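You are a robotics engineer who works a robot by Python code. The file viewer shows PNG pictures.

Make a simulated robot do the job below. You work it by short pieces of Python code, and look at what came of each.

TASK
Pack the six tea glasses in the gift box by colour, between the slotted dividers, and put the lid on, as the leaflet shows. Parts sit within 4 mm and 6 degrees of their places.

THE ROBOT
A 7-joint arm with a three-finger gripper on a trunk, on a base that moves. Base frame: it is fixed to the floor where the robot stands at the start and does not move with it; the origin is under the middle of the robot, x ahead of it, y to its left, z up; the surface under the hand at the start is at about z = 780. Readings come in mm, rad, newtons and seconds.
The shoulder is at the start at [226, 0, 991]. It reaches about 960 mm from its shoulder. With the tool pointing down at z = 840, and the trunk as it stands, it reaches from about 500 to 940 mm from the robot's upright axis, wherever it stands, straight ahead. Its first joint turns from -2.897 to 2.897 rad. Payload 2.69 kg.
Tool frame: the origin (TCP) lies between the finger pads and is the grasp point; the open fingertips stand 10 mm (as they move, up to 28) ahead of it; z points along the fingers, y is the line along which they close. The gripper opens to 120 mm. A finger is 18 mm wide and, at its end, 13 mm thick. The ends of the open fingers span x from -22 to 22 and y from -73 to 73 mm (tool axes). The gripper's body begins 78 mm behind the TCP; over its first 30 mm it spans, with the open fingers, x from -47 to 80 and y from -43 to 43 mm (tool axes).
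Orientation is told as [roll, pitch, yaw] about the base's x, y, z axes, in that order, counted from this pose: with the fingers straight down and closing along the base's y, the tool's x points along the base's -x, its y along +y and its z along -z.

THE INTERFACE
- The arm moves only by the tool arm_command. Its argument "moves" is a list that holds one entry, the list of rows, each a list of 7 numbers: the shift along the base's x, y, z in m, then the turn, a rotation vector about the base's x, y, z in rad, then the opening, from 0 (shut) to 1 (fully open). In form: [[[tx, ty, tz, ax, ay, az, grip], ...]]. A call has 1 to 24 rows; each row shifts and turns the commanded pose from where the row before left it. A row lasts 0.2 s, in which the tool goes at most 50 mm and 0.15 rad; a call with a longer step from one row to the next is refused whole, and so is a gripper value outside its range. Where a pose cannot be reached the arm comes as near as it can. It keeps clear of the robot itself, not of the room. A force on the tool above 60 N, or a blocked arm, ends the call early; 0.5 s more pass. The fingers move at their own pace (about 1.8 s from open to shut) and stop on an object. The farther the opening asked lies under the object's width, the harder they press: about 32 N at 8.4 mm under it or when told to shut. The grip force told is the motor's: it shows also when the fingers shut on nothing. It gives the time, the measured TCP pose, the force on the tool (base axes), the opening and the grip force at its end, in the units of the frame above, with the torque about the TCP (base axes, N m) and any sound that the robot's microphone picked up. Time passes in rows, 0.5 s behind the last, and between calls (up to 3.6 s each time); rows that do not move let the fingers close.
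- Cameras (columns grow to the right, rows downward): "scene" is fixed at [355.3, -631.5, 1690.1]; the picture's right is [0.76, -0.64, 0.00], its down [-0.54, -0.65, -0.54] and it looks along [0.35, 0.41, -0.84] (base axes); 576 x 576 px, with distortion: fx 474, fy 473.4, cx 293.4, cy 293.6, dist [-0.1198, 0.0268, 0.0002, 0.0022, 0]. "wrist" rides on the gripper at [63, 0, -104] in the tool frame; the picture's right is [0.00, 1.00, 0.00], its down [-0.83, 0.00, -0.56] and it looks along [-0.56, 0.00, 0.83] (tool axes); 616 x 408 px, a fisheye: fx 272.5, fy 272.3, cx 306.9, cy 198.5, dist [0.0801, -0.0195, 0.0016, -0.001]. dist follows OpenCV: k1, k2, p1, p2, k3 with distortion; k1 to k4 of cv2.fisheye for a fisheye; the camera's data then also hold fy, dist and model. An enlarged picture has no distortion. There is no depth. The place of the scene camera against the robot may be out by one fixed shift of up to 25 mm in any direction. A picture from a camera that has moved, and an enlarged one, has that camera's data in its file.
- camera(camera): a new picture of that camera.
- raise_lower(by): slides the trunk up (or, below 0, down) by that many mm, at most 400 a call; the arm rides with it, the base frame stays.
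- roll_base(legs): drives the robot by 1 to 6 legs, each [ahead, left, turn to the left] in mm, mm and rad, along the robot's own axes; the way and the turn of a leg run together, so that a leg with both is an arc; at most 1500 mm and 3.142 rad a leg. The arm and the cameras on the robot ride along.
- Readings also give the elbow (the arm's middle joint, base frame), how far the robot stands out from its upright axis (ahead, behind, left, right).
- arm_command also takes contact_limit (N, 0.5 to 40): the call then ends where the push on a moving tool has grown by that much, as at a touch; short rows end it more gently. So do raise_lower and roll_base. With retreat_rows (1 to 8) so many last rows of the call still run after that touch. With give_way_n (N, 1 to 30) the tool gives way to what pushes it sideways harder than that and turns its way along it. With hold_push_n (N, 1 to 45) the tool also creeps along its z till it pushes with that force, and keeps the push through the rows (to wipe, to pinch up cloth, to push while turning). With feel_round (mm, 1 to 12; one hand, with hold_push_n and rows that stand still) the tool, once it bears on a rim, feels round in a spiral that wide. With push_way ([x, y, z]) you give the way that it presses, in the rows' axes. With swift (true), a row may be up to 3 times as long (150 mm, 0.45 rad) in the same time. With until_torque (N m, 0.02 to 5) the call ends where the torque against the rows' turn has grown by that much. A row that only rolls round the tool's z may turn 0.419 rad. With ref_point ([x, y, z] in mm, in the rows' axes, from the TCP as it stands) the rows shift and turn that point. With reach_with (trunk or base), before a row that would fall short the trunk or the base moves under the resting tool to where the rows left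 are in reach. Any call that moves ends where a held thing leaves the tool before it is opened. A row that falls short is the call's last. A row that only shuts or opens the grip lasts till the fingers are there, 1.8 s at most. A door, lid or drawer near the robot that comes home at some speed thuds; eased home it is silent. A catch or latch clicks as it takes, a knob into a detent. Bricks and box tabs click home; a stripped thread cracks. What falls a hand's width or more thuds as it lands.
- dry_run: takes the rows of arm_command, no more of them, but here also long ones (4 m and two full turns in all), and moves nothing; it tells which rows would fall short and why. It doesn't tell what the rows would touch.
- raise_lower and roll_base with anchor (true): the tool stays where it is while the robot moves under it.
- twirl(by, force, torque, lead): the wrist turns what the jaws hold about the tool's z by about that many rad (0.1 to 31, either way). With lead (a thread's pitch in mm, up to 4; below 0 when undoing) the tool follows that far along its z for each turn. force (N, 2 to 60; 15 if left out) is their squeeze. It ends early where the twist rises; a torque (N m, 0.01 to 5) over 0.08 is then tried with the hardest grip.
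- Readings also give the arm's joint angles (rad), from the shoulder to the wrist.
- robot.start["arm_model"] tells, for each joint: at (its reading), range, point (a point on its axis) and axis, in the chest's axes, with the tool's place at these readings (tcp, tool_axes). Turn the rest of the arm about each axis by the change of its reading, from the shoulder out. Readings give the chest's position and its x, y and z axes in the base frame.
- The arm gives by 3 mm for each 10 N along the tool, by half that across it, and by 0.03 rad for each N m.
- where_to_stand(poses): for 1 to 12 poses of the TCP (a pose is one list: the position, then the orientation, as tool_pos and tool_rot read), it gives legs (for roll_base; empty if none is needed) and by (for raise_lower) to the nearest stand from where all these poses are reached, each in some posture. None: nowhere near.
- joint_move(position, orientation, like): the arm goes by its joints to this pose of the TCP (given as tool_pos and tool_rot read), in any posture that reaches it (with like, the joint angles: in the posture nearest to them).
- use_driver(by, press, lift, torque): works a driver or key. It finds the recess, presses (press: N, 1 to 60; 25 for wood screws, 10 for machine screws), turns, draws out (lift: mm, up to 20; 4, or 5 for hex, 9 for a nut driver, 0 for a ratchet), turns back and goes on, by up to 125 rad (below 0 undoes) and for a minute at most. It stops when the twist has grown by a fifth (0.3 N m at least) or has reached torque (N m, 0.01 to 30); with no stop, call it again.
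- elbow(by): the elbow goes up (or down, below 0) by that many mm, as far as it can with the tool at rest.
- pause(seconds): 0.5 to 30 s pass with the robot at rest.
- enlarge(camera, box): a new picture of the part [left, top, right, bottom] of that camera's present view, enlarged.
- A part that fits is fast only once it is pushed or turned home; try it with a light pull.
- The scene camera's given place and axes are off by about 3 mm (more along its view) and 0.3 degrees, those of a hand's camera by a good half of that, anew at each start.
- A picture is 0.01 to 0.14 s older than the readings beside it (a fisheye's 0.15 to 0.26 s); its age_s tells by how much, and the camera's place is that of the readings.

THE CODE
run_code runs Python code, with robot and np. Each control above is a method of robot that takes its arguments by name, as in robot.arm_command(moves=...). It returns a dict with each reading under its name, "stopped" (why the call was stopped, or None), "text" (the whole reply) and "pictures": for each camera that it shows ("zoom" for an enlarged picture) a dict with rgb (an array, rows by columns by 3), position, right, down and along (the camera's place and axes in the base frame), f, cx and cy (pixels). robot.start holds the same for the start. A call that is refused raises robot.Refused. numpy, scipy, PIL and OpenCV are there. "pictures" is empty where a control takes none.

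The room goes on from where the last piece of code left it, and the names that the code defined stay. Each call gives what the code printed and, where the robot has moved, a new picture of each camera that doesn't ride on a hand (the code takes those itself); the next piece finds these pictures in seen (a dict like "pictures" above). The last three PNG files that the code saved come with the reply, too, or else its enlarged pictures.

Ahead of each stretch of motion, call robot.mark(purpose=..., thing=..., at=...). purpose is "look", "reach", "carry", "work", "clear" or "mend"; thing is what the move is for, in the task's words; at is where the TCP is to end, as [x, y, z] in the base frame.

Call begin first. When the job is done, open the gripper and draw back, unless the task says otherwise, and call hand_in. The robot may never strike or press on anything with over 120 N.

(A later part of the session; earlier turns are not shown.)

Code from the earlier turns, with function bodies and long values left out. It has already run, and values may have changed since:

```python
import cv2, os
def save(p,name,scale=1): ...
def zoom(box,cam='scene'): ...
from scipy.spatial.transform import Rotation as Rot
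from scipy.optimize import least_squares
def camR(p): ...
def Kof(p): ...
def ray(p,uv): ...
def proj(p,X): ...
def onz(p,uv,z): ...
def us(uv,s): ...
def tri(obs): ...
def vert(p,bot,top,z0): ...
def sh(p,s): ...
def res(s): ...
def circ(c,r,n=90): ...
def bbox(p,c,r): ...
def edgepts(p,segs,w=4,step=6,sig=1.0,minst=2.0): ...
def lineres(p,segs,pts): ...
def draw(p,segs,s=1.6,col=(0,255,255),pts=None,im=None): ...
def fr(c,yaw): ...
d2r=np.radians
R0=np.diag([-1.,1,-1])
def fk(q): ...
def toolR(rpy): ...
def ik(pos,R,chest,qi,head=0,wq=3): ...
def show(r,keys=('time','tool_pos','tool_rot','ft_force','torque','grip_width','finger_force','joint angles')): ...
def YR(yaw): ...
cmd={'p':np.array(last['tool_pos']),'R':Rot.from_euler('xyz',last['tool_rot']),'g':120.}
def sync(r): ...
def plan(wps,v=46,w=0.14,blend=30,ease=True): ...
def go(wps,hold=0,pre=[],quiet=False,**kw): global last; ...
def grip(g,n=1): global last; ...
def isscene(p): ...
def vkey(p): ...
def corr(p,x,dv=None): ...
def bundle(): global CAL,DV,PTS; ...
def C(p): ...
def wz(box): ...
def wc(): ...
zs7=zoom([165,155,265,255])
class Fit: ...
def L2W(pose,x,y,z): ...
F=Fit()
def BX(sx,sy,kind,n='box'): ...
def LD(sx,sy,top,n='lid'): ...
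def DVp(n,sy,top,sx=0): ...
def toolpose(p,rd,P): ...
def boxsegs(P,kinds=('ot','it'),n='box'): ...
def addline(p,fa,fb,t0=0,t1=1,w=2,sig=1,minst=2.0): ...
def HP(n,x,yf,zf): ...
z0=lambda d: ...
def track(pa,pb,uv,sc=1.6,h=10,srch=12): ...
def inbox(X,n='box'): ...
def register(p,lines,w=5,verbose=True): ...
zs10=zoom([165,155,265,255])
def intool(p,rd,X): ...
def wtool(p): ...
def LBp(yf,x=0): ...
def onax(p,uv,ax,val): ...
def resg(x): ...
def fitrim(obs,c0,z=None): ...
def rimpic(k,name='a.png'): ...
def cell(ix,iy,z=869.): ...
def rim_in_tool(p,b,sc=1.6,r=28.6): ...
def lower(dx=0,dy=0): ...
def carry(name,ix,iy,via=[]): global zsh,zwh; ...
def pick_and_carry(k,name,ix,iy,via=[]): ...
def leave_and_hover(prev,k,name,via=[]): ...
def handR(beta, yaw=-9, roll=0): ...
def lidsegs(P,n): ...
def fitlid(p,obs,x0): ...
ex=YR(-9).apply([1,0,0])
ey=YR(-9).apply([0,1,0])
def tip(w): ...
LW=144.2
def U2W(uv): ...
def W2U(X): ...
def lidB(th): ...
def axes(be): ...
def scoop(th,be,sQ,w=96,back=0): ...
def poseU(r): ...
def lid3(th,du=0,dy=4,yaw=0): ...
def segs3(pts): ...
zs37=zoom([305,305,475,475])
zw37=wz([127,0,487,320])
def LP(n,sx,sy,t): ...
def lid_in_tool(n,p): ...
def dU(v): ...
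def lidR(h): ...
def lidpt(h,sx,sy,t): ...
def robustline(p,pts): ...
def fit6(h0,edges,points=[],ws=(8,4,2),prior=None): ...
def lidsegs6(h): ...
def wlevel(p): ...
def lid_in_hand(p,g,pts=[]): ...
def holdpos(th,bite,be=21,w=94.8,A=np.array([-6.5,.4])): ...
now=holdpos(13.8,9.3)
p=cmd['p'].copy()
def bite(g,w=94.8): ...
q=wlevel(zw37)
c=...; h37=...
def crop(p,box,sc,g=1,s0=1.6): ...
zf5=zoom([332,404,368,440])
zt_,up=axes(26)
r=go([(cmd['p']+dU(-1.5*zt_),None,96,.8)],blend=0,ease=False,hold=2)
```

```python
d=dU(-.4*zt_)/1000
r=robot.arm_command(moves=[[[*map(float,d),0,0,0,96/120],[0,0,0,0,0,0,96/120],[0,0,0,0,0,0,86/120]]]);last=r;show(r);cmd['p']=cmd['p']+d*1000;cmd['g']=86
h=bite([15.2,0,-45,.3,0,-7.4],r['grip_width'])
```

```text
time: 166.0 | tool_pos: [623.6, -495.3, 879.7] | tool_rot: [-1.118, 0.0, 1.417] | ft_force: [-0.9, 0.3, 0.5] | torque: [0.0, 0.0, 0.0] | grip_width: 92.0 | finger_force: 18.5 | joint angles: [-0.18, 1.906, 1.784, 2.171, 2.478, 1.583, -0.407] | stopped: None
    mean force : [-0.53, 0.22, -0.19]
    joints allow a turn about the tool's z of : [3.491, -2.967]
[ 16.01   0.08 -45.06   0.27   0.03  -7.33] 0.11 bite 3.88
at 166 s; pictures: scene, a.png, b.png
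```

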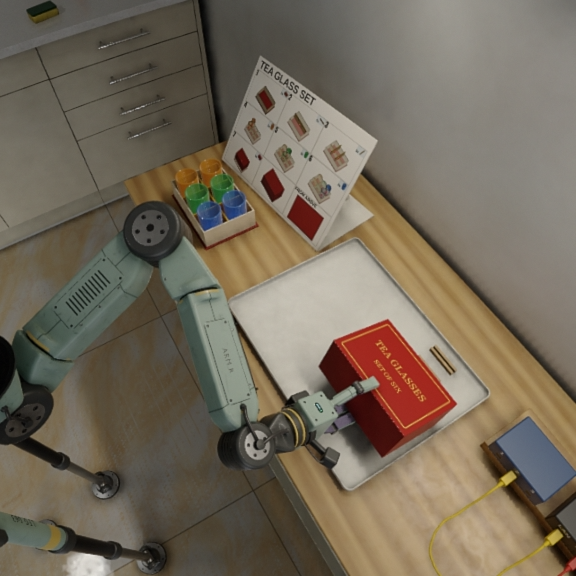

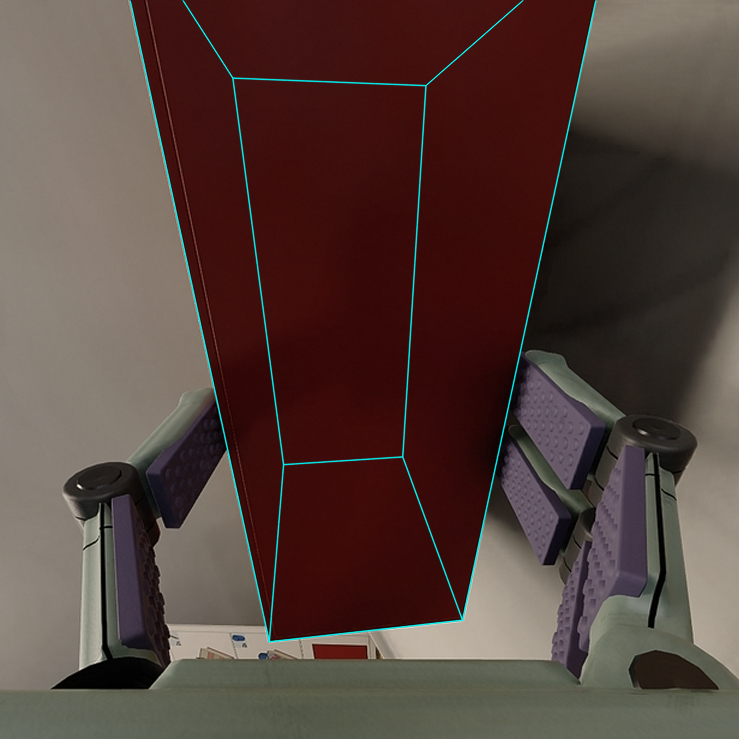

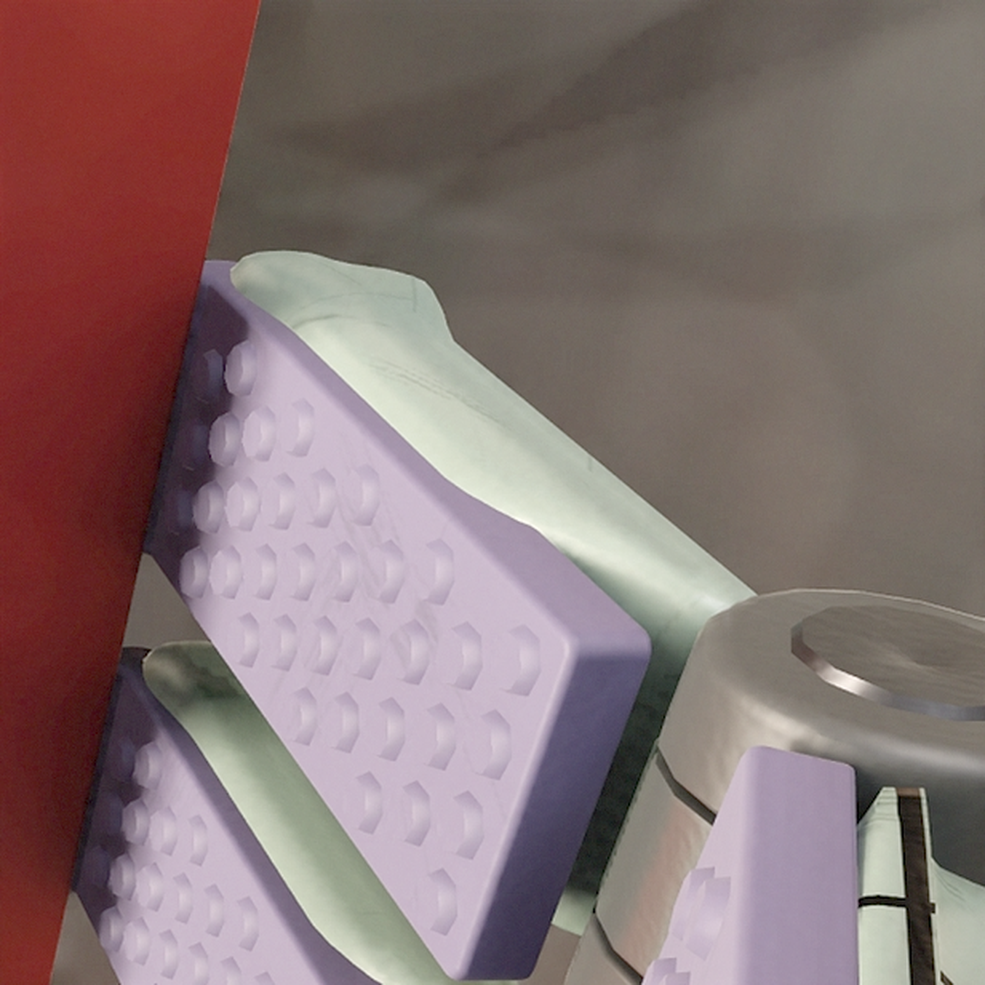

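```python
h0=h.copy()
def tcp_for(Bw,be,yaw,h=None,roll=0):
    h=h0 if h is None else h
    Rh=YR(yaw)*Rot.from_euler('x',roll,degrees=True)*Rot.from_euler('y',be,degrees=True);return np.array(Bw)-Rh.apply(h[:3])
Bw=cmd['p']+(YR(-8.9)*Rot.from_euler('y',26,degrees=True)).apply(h0[:3]);print(Bw)
Bgoal=L2W(F.P['box2'],-72.1,0,799)
robot.mark(purpose='carry',thing='lid',at=list(tcp_for(Bgoal,7.3,-9.3)))
r=go([(tcp_for(Bw,17,-9),handR(17,-9),86),(tcp_for(Bw,7.3,-9.2),handR(7.3,-9.2),86)],v=10,w=.05,blend=0,hold=2)
print(poseU(r))
h=bite(h0,r['grip_width'])
print(r['text'])
```

```text
[ 616.61 -493.56  831.66]
10 rows; err [ 0.33 -0.99 -0.29]
time: 168.4 | tool_pos: [606.9, -493.0, 878.1] | tool_rot: [-1.442, 0.0, 1.413] | ft_force: [0.5, 1.0, -0.5] | torque: [0.03, 0.06, 0.0] | grip_width: 92.0 | finger_force: 18.0 | joint angles: [-0.061, 1.888, 2.005, 2.236, 2.834, 1.82, -0.595] | stopped: None
    mean force : [0.28, 0.23, 0.18]
    joints allow a turn about the tool's z of : [3.84, -2.443]
(array([-157.65,   93.9 ,   -0.9 ]), np.float64(7.379485942135295), np.float64(-9.041063548014677), np.float64(0.0))
[ 15.97  -0.03 -45.     0.33   0.02  -7.23] 0.02 bite 3.93
time: 168.4
tool_pos: [606.9, -493.0, 878.1]
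tool_rot: [-1.442, 0.0, 1.413]
ft_force: [0.5, 1.0, -0.5]
mean force: [0.28, 0.23, 0.18]
torque: [0.03, 0.06, 0.0]
grip_width: 92.0
finger_force: 18.0
joint angles: [-0.061, 1.888, 2.005, 2.236, 2.834, 1.82, -0.595]
elbow: [501.0, -172.0, 1090.0]
joints allow a turn about the tool's z of: [3.84, -2.443]
trunk travel left (down, up): [-569.0, 44.0]
robot x, y, heading: [-71.7, -154.7, 0.005]
stands out: [706.0, 306.0, 306.0, 400.0]
chest position: [55.4, -160.2, 992.1]
chest axes: [[1.0, 0.0014, -0.0001], [-0.0014, 1.0, 0.0001], [0.0001, -0.0001, 1.0]]
at 168 s; pictures: scene, a.png, b.png
```

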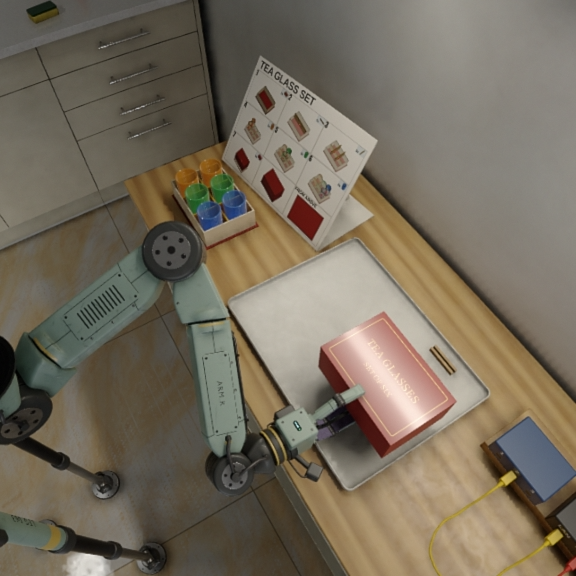

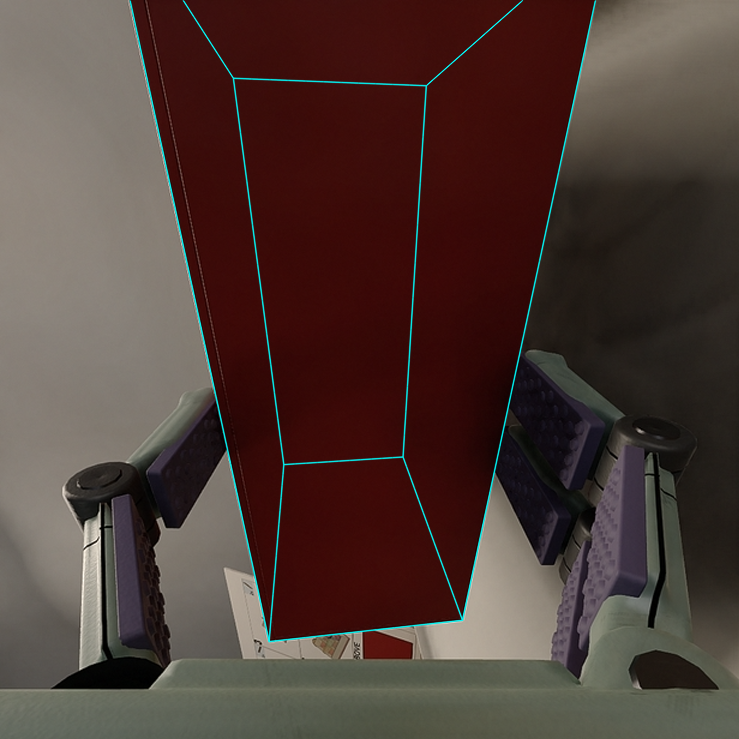

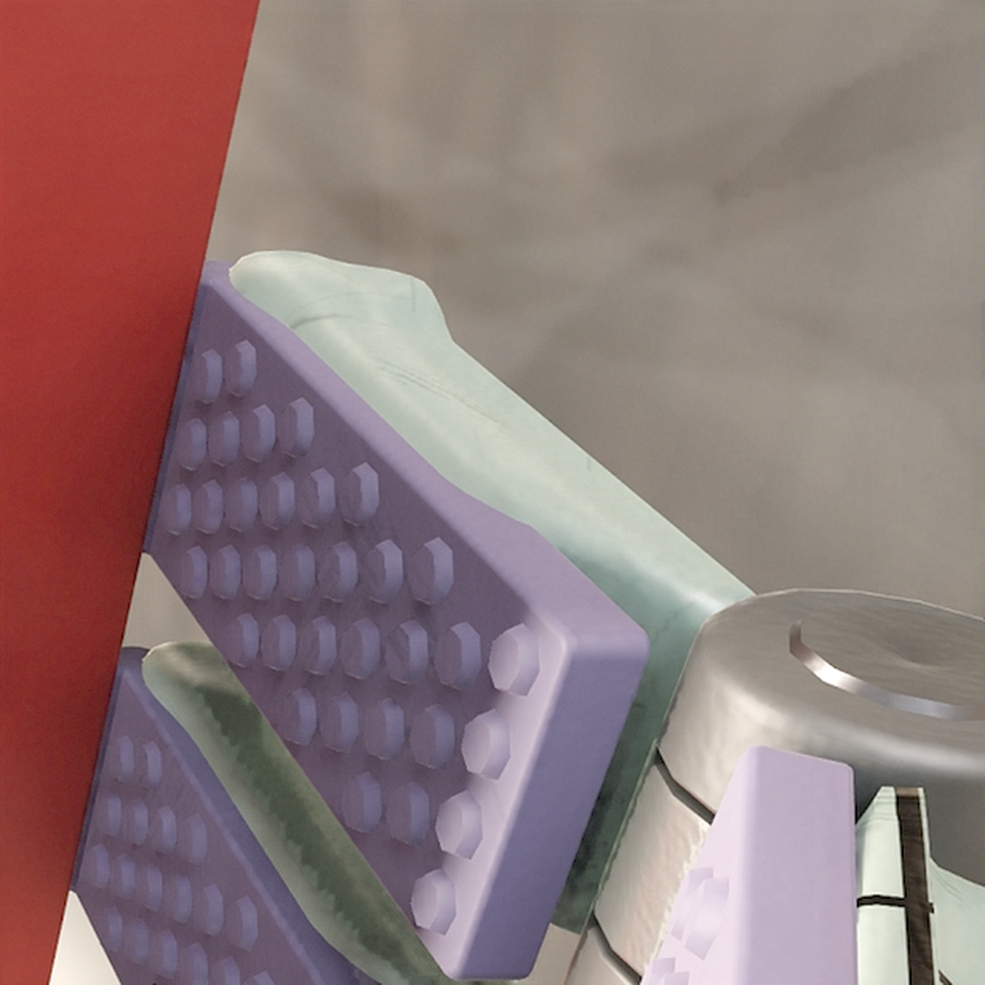

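```python
h0=h.copy();Rl=handR(7.25,-9.3)
p=cmd['p'].copy()
tb=tcp_for(L2W(F.P['box2'],-72.1,0,890),7.25,-9.3);print(tb,tb-p)
rows,_=plan([(np.r_[p[:2],tb[2]],Rl,86),(tb,Rl,86),(tb-[0,0,92],Rl,86)],blend=20);print(len(rows),robot.dry_run(moves=[rows])['text'])
rows,_=plan([(np.r_[p[:2],tb[2]],Rl,86),(np.r_[p[:2],843],Rl,86),(np.r_[p[:2],850]-25*ex,Rl,86)],blend=0,v=12);print(len(rows),robot.dry_run(moves=[rows])['text'])
qn=np.array(last['joint angles'])
for ch in ([55,-160],[103,471],[60,400],[20,400],[20,330],[60,330],[0,250]):
    for z in (937,885,845):
        q,e=ik(np.r_[tb[:2],z],Rl.as_matrix()@R0,np.r_[ch,992.],qn);print(ch,z,q,round(e,1),fk(q)[2][3]+np.r_[ch,992.])
```

```text
[653.55 140.31 936.65] [ 46.98 632.32  58.27]
18 would fall short: row 6, 7, 8, 9, 10, 11, 12, 13, 14, 15, 16, 17, 18 (row 6: joint 2, 4, 5 at its end (1 is at the shoulder); short by 44.0 mm and 0.017 rad; another posture of the arm reaches the last pose; with reach_with the robot looks for a place from which the rows are in reach)
16 every row is in reach
[55, -160] 937 [-1.92  1.65  1.68  2.06  2.86 -0.03  0.27] 0.1 [  64.72  189.52 1014.75]
[55, -160] 885 [-1.92  1.52  1.75  2.04  2.86 -0.03  0.41] 0.1 [ 65.64 189.76 969.19]
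[55, -160] 845 [-1.92  1.44  1.8   2.    2.86 -0.05  0.51] 0.1 [ 66.65 186.27 936.06]
[103, 471] 937 [-0.13  1.98  1.86  2.27  2.73  1.78 -0.52] 0.0 [ 538.58  481.34 1126.58]
[103, 471] 885 [-0.07  1.9   1.99  2.25  2.83  1.82 -0.59] 0.0 [ 549.46  464.67 1095.72]
[103, 471] 845 [-0.01  1.88  2.11  2.22  2.86  1.82 -0.68] 0.0 [ 552.16  444.5  1082.64]
[60, 400] 937 [-0.37  2.04  1.88  2.34  2.81  1.6  -0.55] 0.0 [ 475.32  487.96 1145.85]
[60, 400] 885 [-0.24  2.07  2.11  2.32  2.86  1.62 -0.73] 0.0 [ 482.17  446.69 1149.68]
[60, 400] 845 [-0.08  2.1   2.32  2.28  2.86  1.63 -0.91] 0.1 [ 483.6   400.36 1153.62]
[20, 400] 937 [-0.39  2.04  1.91  2.24  2.84  1.49 -0.53] 0.0 [ 434.29  492.41 1145.36]
[20, 400] 885 [-0.22  2.12  2.18  2.22  2.86  1.5  -0.78] 0.1 [ 435.99  440.56 1163.28]
[20, 400] 845 [-0.05  2.14  2.4   2.19  2.86  1.51 -0.96] 0.1 [ 437.18  392.5  1165.71]
[20, 330] 937 [-0.57  2.16  1.93  2.35  2.86  1.39 -0.63] 7.0 [ 395.39  466.11 1182.96]
[20, 330] 885 [-0.4   2.16  2.13  2.32  2.86  1.45 -0.76] 21.5 [ 416.51  421.45 1177.88]
[20, 330] 845 [-0.2   2.16  2.35  2.28  2.86  1.52 -0.93] 27.2 [ 431.21  366.33 1172.72]
[60, 330] 937 [-0.57  2.16  1.91  2.46  2.86  1.49 -0.65] 3.0 [ 434.54  466.96 1183.59]
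[60, 330] 885 [-0.39  2.16  2.12  2.43  2.86  1.57 -0.79] 17.6 [ 457.28  418.38 1178.14]
[60, 330] 845 [-0.17  2.16  2.35  2.38  2.86  1.63 -0.97] 22.4 [ 471.91  359.89 1172.71]
[0, 250] 937 [-0.84  2.16  1.83  2.37  2.86  1.2  -0.55] 29.1 [ 328.48  452.76 1185.7 ]
[0, 250] 885 [-0.68  2.16  2.    2.35  2.86  1.28 -0.64] 48.6 [ 358.09  418.6  1181.2 ]
[0, 250] 845 [-0.49  2.16  2.19  2.31  2.86  1.37 -0.78] 60.4 [ 386.77  370.94 1176.31]
at 168 s; pictures: scene
```

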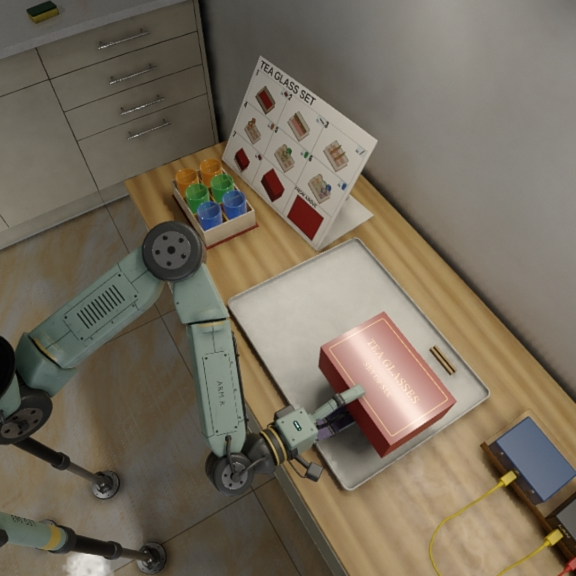

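```python
r=go([(np.r_[p[:2],939],Rl,86)],v=25)
d=tb-cmd['p']
r=robot.roll_base(legs=[[float(d[0]+.0014*d[1]),float(d[1])+.5,0]]);last=r;print(r['text'])
zs40=zoom([160,135,280,255]);save(zs40,'a.png',1.6)
zw40=wz([127,0,487,320]);w40=wc();save(w40,'b.png',1.6)
print(lid_in_hand(zw40,h0))
```

```text
4 rows; err [0.43 0.31 2.9 ]
time: 169.5 | tool_pos: [607.0, -491.7, 941.9] | tool_rot: [-1.442, 0.0, 1.413] | ft_force: [0.1, -0.6, -2.2] | torque: [0.02, 0.11, 0.0] | grip_width: 92.0 | finger_force: 18.4 | joint angles: [-0.131, 1.986, 1.85, 2.265, 2.716, 1.778, -0.517] | stopped: None
    joints allow a turn about the tool's z of : [3.665, -2.618]
time: 175.0
tool_pos: [653.8, 147.2, 940.0]
tool_rot: [-1.44, -0.002, 1.42]
ft_force: [0.9, 1.0, -1.3]
torque: [0.02, 0.12, -0.01]
grip_width: 92.0
finger_force: 18.9
joint angles: [-0.127, 1.986, 1.852, 2.265, 2.717, 1.782, -0.518]
elbow: [534.6, 489.9, 1127.5]
trunk travel left (down, up): [-569.0, 44.0]
robot x, y, heading: [-24.0, 471.9, 0.009]
stands out: [706.0, 306.0, 306.0, 400.0]
chest position: [100.8, 477.0, 992.0]
chest axes: [[1.0, 0.0089, -0.0002], [-0.0089, 1.0, 0.0002], [0.0002, -0.0002, 1.0]]
(array([ 15.91,  -0.15, -44.98,   0.36,   0.02,  -7.27]), np.float64(0.3188337675755124))
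at 175 s; pictures: scene, a.png, b.png
```

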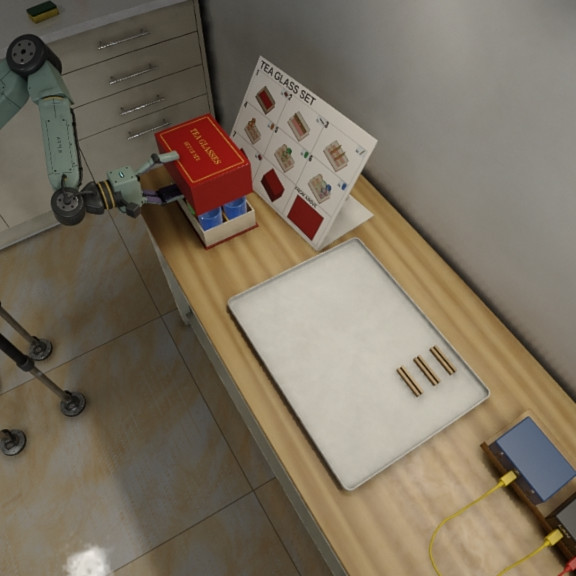

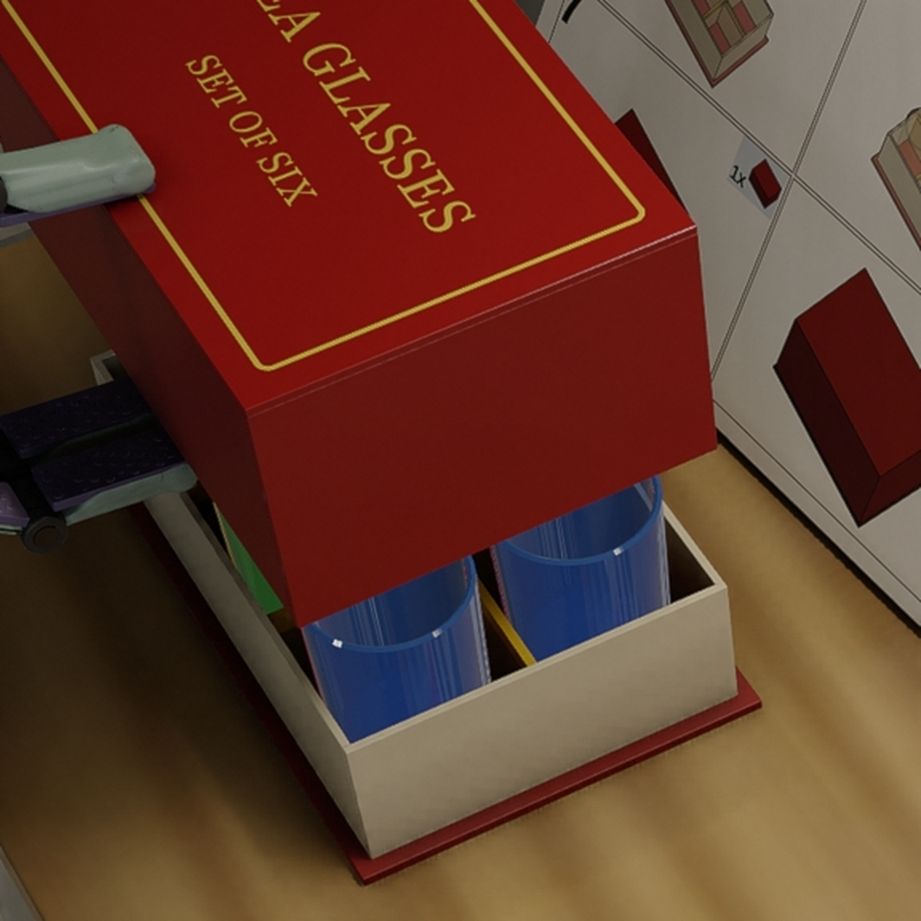

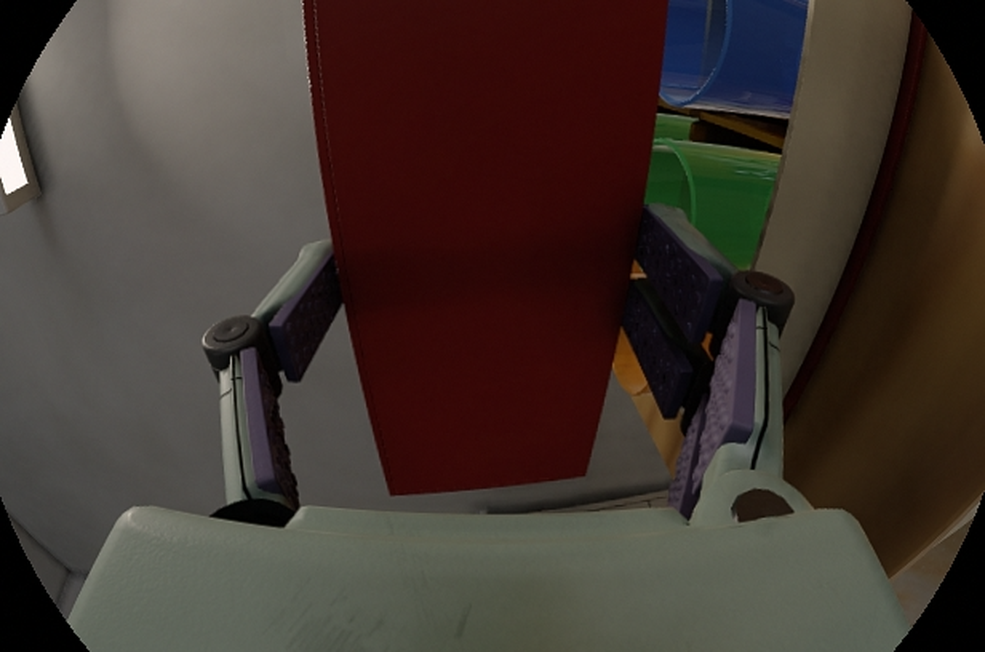

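```python
def lid_from_reading(r,hh):
    R=toolR(r['tool_rot']);M=np.array([[0,0,1],[-1,0,0],[0,-1,0.]]);Rh=Rot.from_matrix(R@M.T)
    e=(Rh*lidR(hh)).as_euler('xyz',degrees=True);return np.r_[np.array(r['tool_pos'])+Rh.apply(hh[:3]),e[2],e[0],e[1]]
def report(hh,nm):
    c=inbox(lidpt(hh,.5,0,0),'box2');print(nm,'centre',c,'yaw',round(hh[3]-F.P['box2'][2],2),'roll,pitch',hh[4:])
def scene_lid(g,box=[148,108,288,248]):
    z=zoom(box);c=F.cam(z)
    E=[((0,-1,1),(1,-1,1),0,1),((1,-1,1),(1,1,1),0,1),((0,1,1),(1,1,1),0,1),((0,-1,0),(1,-1,0),0,1),((1,-1,0),(1,-1,1),0,1),((0,1,0),(0,1,1),0,1),((0,-1,0),(0,1,0),0,.35),((0,-1,0),(0,1,0),.68,1),((0,-1,1),(0,1,1),0,.4),((0,-1,1),(0,1,1),.7,1)]
    hh,cost=fit6(g,[(c,*e) for e in E[1:]],ws=(5,3,1.5),prior=np.array([5,5,.8,1,.2,.2]))
    save(draw(c,lidsegs6(hh)+boxsegs(F.P,('ot',),'box2')),'a.png');return hh,cost
g=lid_from_reading(last,h0);report(g,'reading')
hs,c=scene_lid(g);report(hs,'scene');print(c)
```

```text
reading centre [ -1.04   7.95 892.97] yaw 0.71 roll,pitch [0.18 0.27]
scene centre [ -0.73   9.55 893.62] yaw 0.55 roll,pitch [0.17 0.22]
1.5287046564258366
at 175 s; pictures: a.png
```

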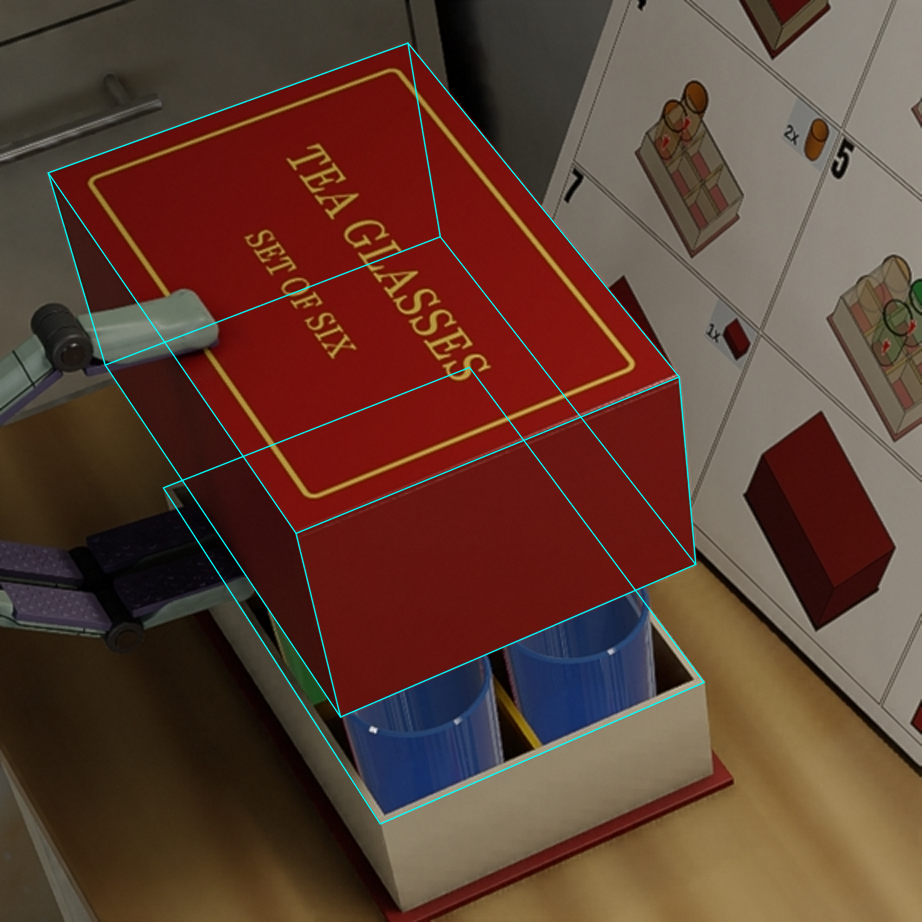

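```python
sync(last)
def goal(z,dx=-.4,dy=0): return np.r_[L2W(F.P['box2'],-LW/2+dx,dy,z),F.P['box2'][2],0,0]
def wp(cur,des,base):
    dR=lidR(des)*lidR(cur).inv();return des[:3]+dR.apply(base[0]-cur[:3]),dR*base[1]
cur=.35*g+.65*hs;base=(cmd['p'].copy(),cmd['R'])
r=go([(*wp(cur,goal(884),base),86,5),(*wp(cur,goal(856),base),86,5)],blend=3,hold=2,contact_limit=4)
zw41=wz([127,0,487,320]);h1,c=lid_in_hand(zw41,h0);print(h1)
g=lid_from_reading(last,h1);report(g,'reading')
hs,c=scene_lid(g,[150,118,285,253]);report(hs,'scene');print(c)
zw42=wz([340,0,616,320]);save(draw(corr(zw42,F.P['cal']),boxsegs(F.P,('ot','ob','pl'),'box2'),im=cv2.resize(np.clip((zw42['rgb']/255)**.7*300,0,255).astype(np.uint8),None,fx=1.6,fy=1.6)),'b.png')
```

```text
12 rows; err [-0.17  0.31  0.23]
time: 177.5 | tool_pos: [652.6, 139.6, 902.5] | tool_rot: [-1.446, 0.005, 1.41] | ft_force: [-0.4, 0.0, -0.5] | torque: [0.04, 0.11, -0.03] | grip_width: 92.0 | finger_force: 18.6 | joint angles: [-0.07, 1.922, 1.946, 2.238, 2.796, 1.806, -0.564] | stopped: None
    mean force : [0.39, 0.25, -0.61]
    joints allow a turn about the tool's z of : [3.665, -2.443]
[ 15.91  -0.14 -44.99   0.35   0.01  -7.27]
reading centre [ -0.8   -0.97 856.04] yaw 0.16 roll,pitch [-0.23 -0.12]
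scene centre [ -0.2    0.39 856.68] yaw 0.02 roll,pitch [-0.19 -0.1 ]
1.3194371273626049
at 178 s; pictures: scene, a.png, b.png
```

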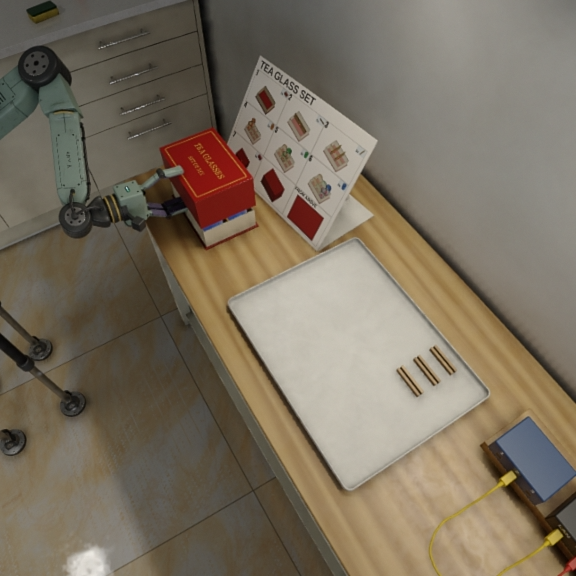

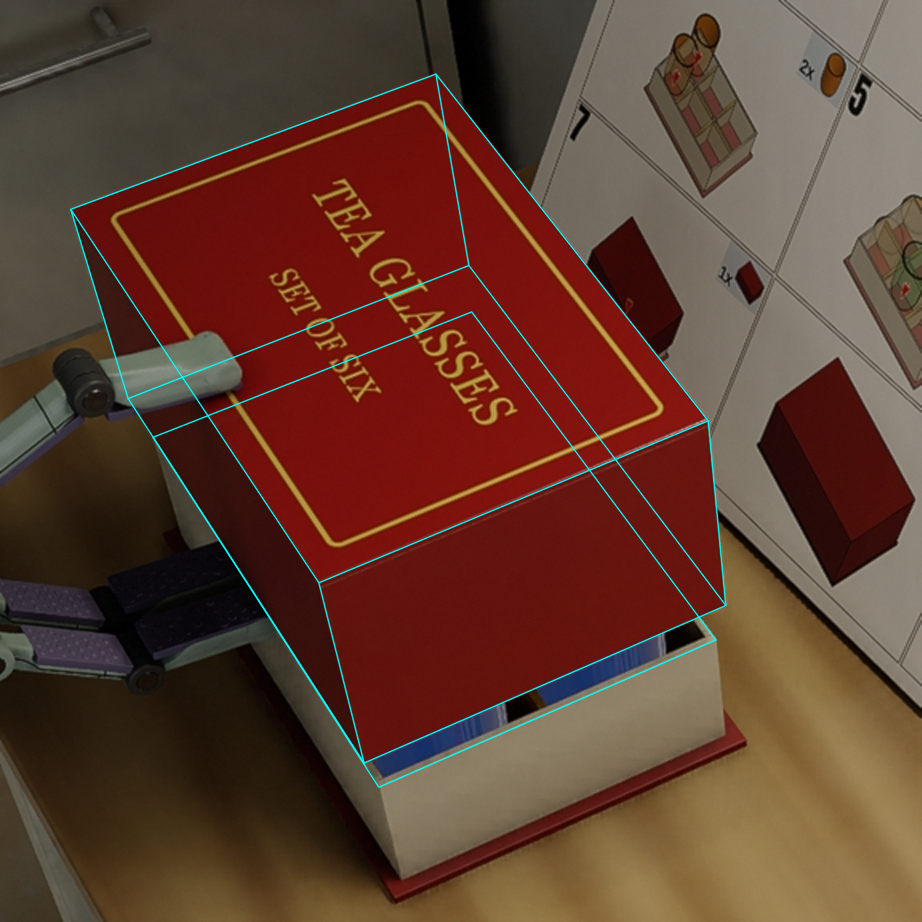

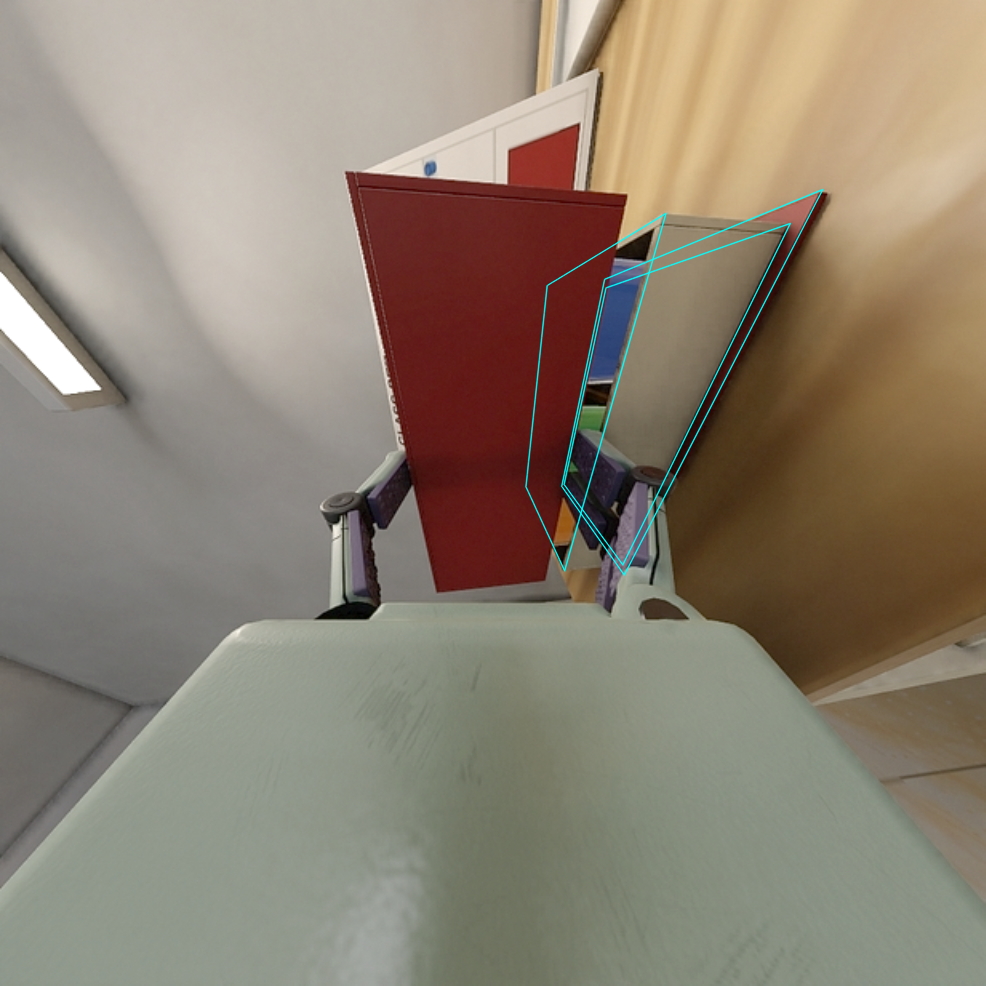

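```python
print({k:(v if k!='rgb' else v.shape) for k,v in zw42.items()})
im=zw42['rgb'][100:180,370:530];im=np.clip((im/255)**.7*300,0,255).astype(np.uint8)
im2=zw42['rgb'][330:380,330:380];im2=np.clip((im2/255)**.7*300,0,255).astype(np.uint8)
save(cv2.resize(im,None,fx=7,fy=7,interpolation=cv2.INTER_CUBIC),'a.png')
zw43=wz([340,240,440,330]);save(draw(corr(zw43,F.P['cal']),[],im=cv2.resize(np.clip((zw43['rgb']/255)**.7*300,0,255).astype(np.uint8),None,fx=1.6,fy=1.6)),'b.png')
zs43=zoom([196,200,262,252]);save(draw(F.cam(zs43),lidsegs6(hs)+boxsegs(F.P,('ot',),'box2')),'c.png')
```

```text
{'position': array([540.8,  95. , 916. ]), 'right': array([-0.12,  0.01, -0.99]), 'down': array([-0.41,  0.91,  0.06]), 'along': array([ 0.9 ,  0.42, -0.11]), 'f': 143.6, 'cx': 307.8, 'cy': 307.8, 'age_s': 0.183, 'rgb': (616, 616, 3)}
at 178 s; pictures: a.png, b.png, c.png
```

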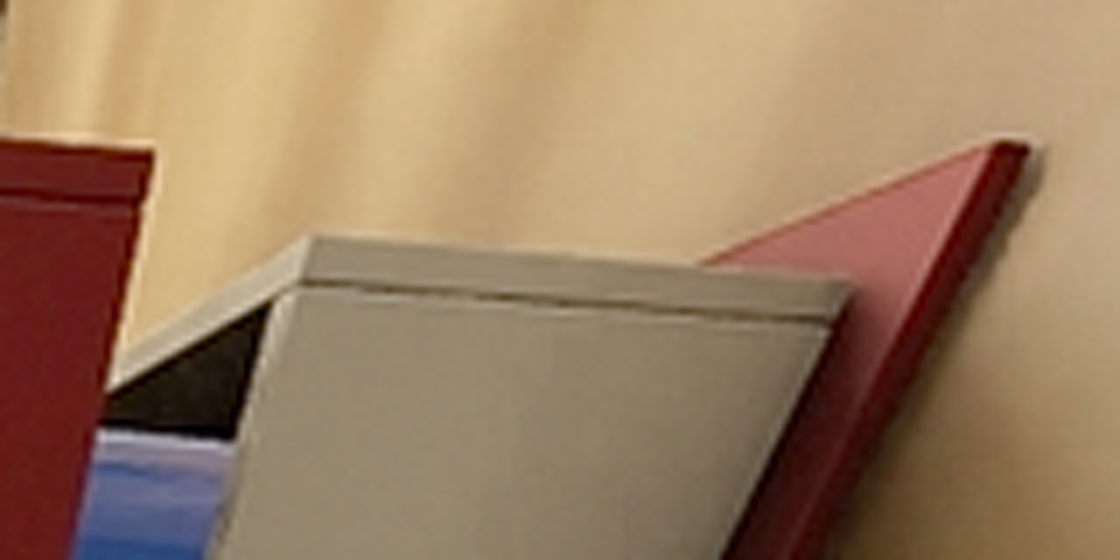

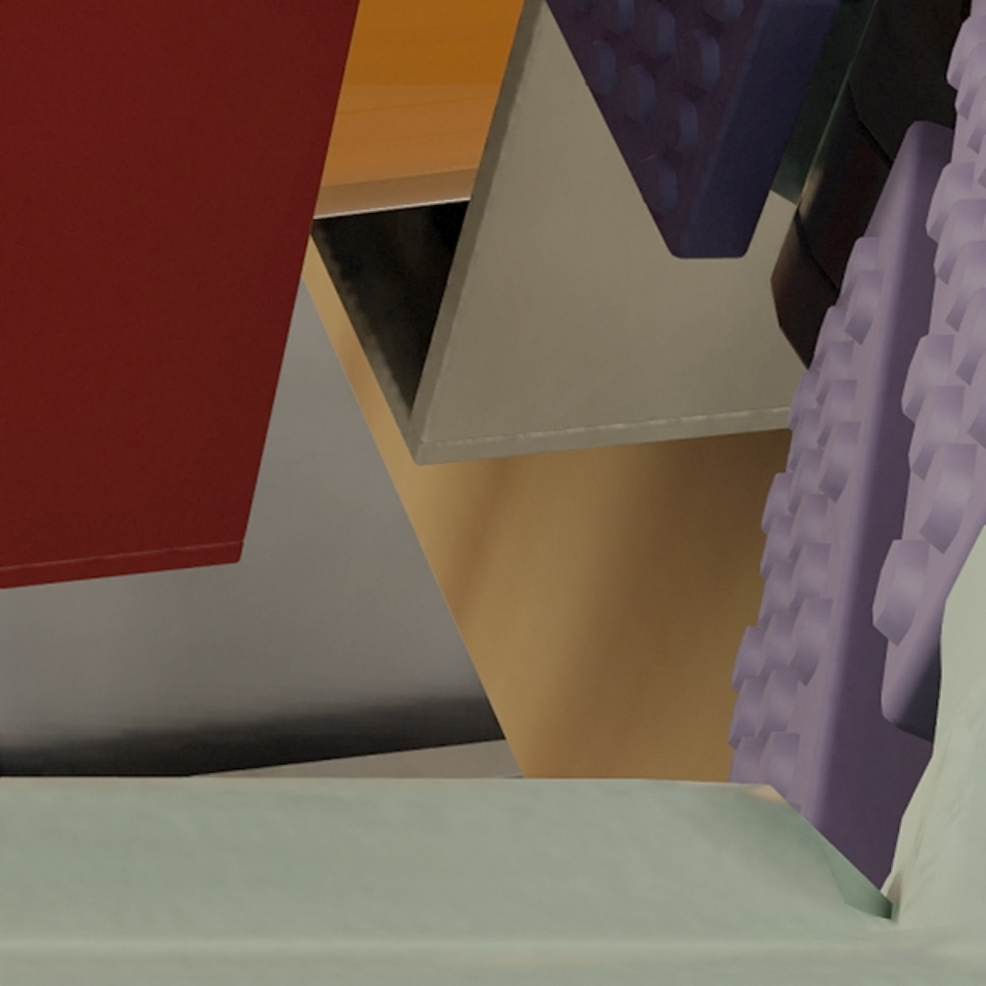

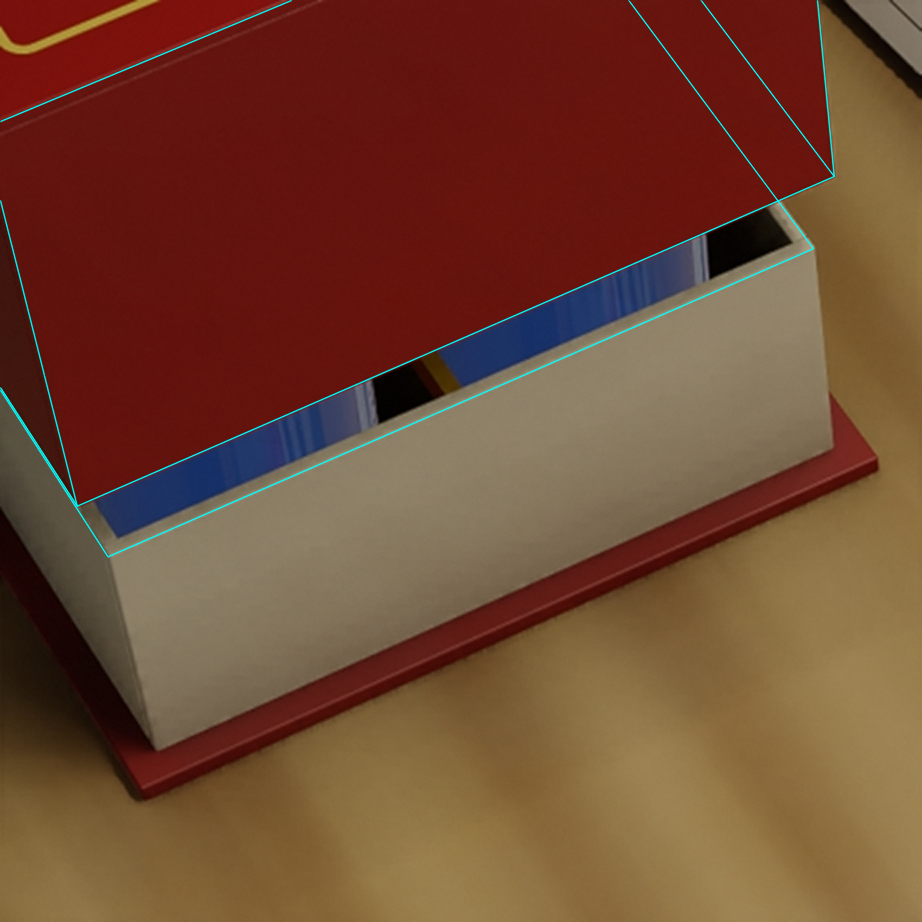

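```python
qa=corr(zw42,F.P['cal']);qb=corr(zw43,F.P['cal'])
def c7(u): return (np.array(u)+.5)/7-.5+[370,100]
def pert(q,x):
    q=dict(q);q['position']=q['position']+x[:3];q['right'],q['down'],q['along']=camR(q)@Rot.from_rotvec(x[3:]/1000).as_matrix();return q
BO=[(qa,c7([315,235]),(-1,-1,'ot'),.3),(qa,c7([853,284]),(-1,-1,'ob'),.3),(qa,c7([997,140]),(-1,-1,'pl'),.5),(qb,us([419,464],1.6),(-1,1,'ot'),1)]
s=least_squares(lambda x:np.concatenate([(proj(pert(q,x),BX(*a,'box2')(F.P))[0]-u)/sg for q,u,a,sg in BO]+[x/np.array([1.5,1.5,1.5,3,3,3])]),np.zeros(6));print(s.x,s.fun[:8])
qa2,qb2=pert(qa,s.x),pert(qb,s.x)
LO=[(qa2,c7([155,150]),(0,-1,0),.3),(qa2,us([345,171.5],1.6),(0,-1,1),.5),(qa2,us([437,592],1.6),(0,1,1),.5),(qb2,us([240,562],1.6),(0,1,0),1)]
s2=least_squares(lambda x:np.concatenate([(proj(q,lidpt(x,*a))[0]-u)/sg for q,u,a,sg in LO]+[(x-g)/np.array([3,3,3,.3,.3,.3])]),g);report(s2.x,'wrist');print(s2.fun[:8])
```

```text
[ 0.1   0.32 -0.14  1.   -3.11  3.45] [-0.06  1.31  0.91 -0.4  -0.63 -1.06 -0.31 -0.21]
wrist centre [ -0.27   1.45 855.05] yaw -0.06 roll,pitch [-0.41  0.08]
[-0.19 -0.09  0.42 -0.21  0.43  1.2  -0.18 -0.09]
at 178 s; pictures: none, as the robot has not moved
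```

```python
cur=s2.x.copy();cur[:3]+=0.2*ex-0.1*ey+[0,0,.3];cur[4]=-.3;cur[5]=0;cur[3]=F.P['box2'][2]
base=(cmd['p'].copy(),cmd['R'])
r=go([(*wp(cur,goal(851,-.3),base),86,2.5),(*wp(cur,goal(841,-.3),base),86,2),(*wp(cur,goal(832,-.3),base),86,1)],blend=0,ease=False,hold=1,contact_limit=2)
zw44=wz([127,0,487,320]);h1,c=lid_in_hand(zw44,h0);print(h1)
g=lid_from_reading(last,h1);report(g,'reading')
hs,c=scene_lid(g+np.r_[2*ey,0,0,0],[152,124,284,256]);report(hs,'scene');print(c)
zw45=wz([340,0,616,320]);save(np.clip((zw45['rgb'][60:420,190:550]/255)**.7*300,0,255).astype(np.uint8),'b.png',2.7)
```

```text
17 rows; err [0.22 1.42 2.9 ]
time: 180.9 | tool_pos: [652.5, 139.1, 881.7] | tool_rot: [-1.447, -0.004, 1.411] | ft_force: [-0.2, 0.4, -0.9] | torque: [0.0, 0.09, 0.0] | grip_width: 92.0 | finger_force: 18.4 | joint angles: [-0.045, 1.888, 1.995, 2.224, 2.833, 1.82, -0.581] | stopped: stopped in row 14: the force on the tool changed by as much as was asked; the commanded pose now lies on the row's line, as far along as the tool got
    joints allow a turn about the tool's z of : [3.84, -2.443]
    stopped in row 14 : the force on the tool changed by as much as was asked; the commanded pose now lies on the row's line, as far along as the tool got
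[ 15.81  -0.31 -45.01   0.35   0.01  -7.27]
reading centre [ -0.87  -1.14 835.31] yaw 0.22 roll,pitch [ 0.28 -0.18]
scene centre [ -0.28   0.36 836.27] yaw 0.05 roll,pitch [ 0.31 -0.18]
1.6322924621489063
at 181 s; pictures: scene, a.png, b.png
```

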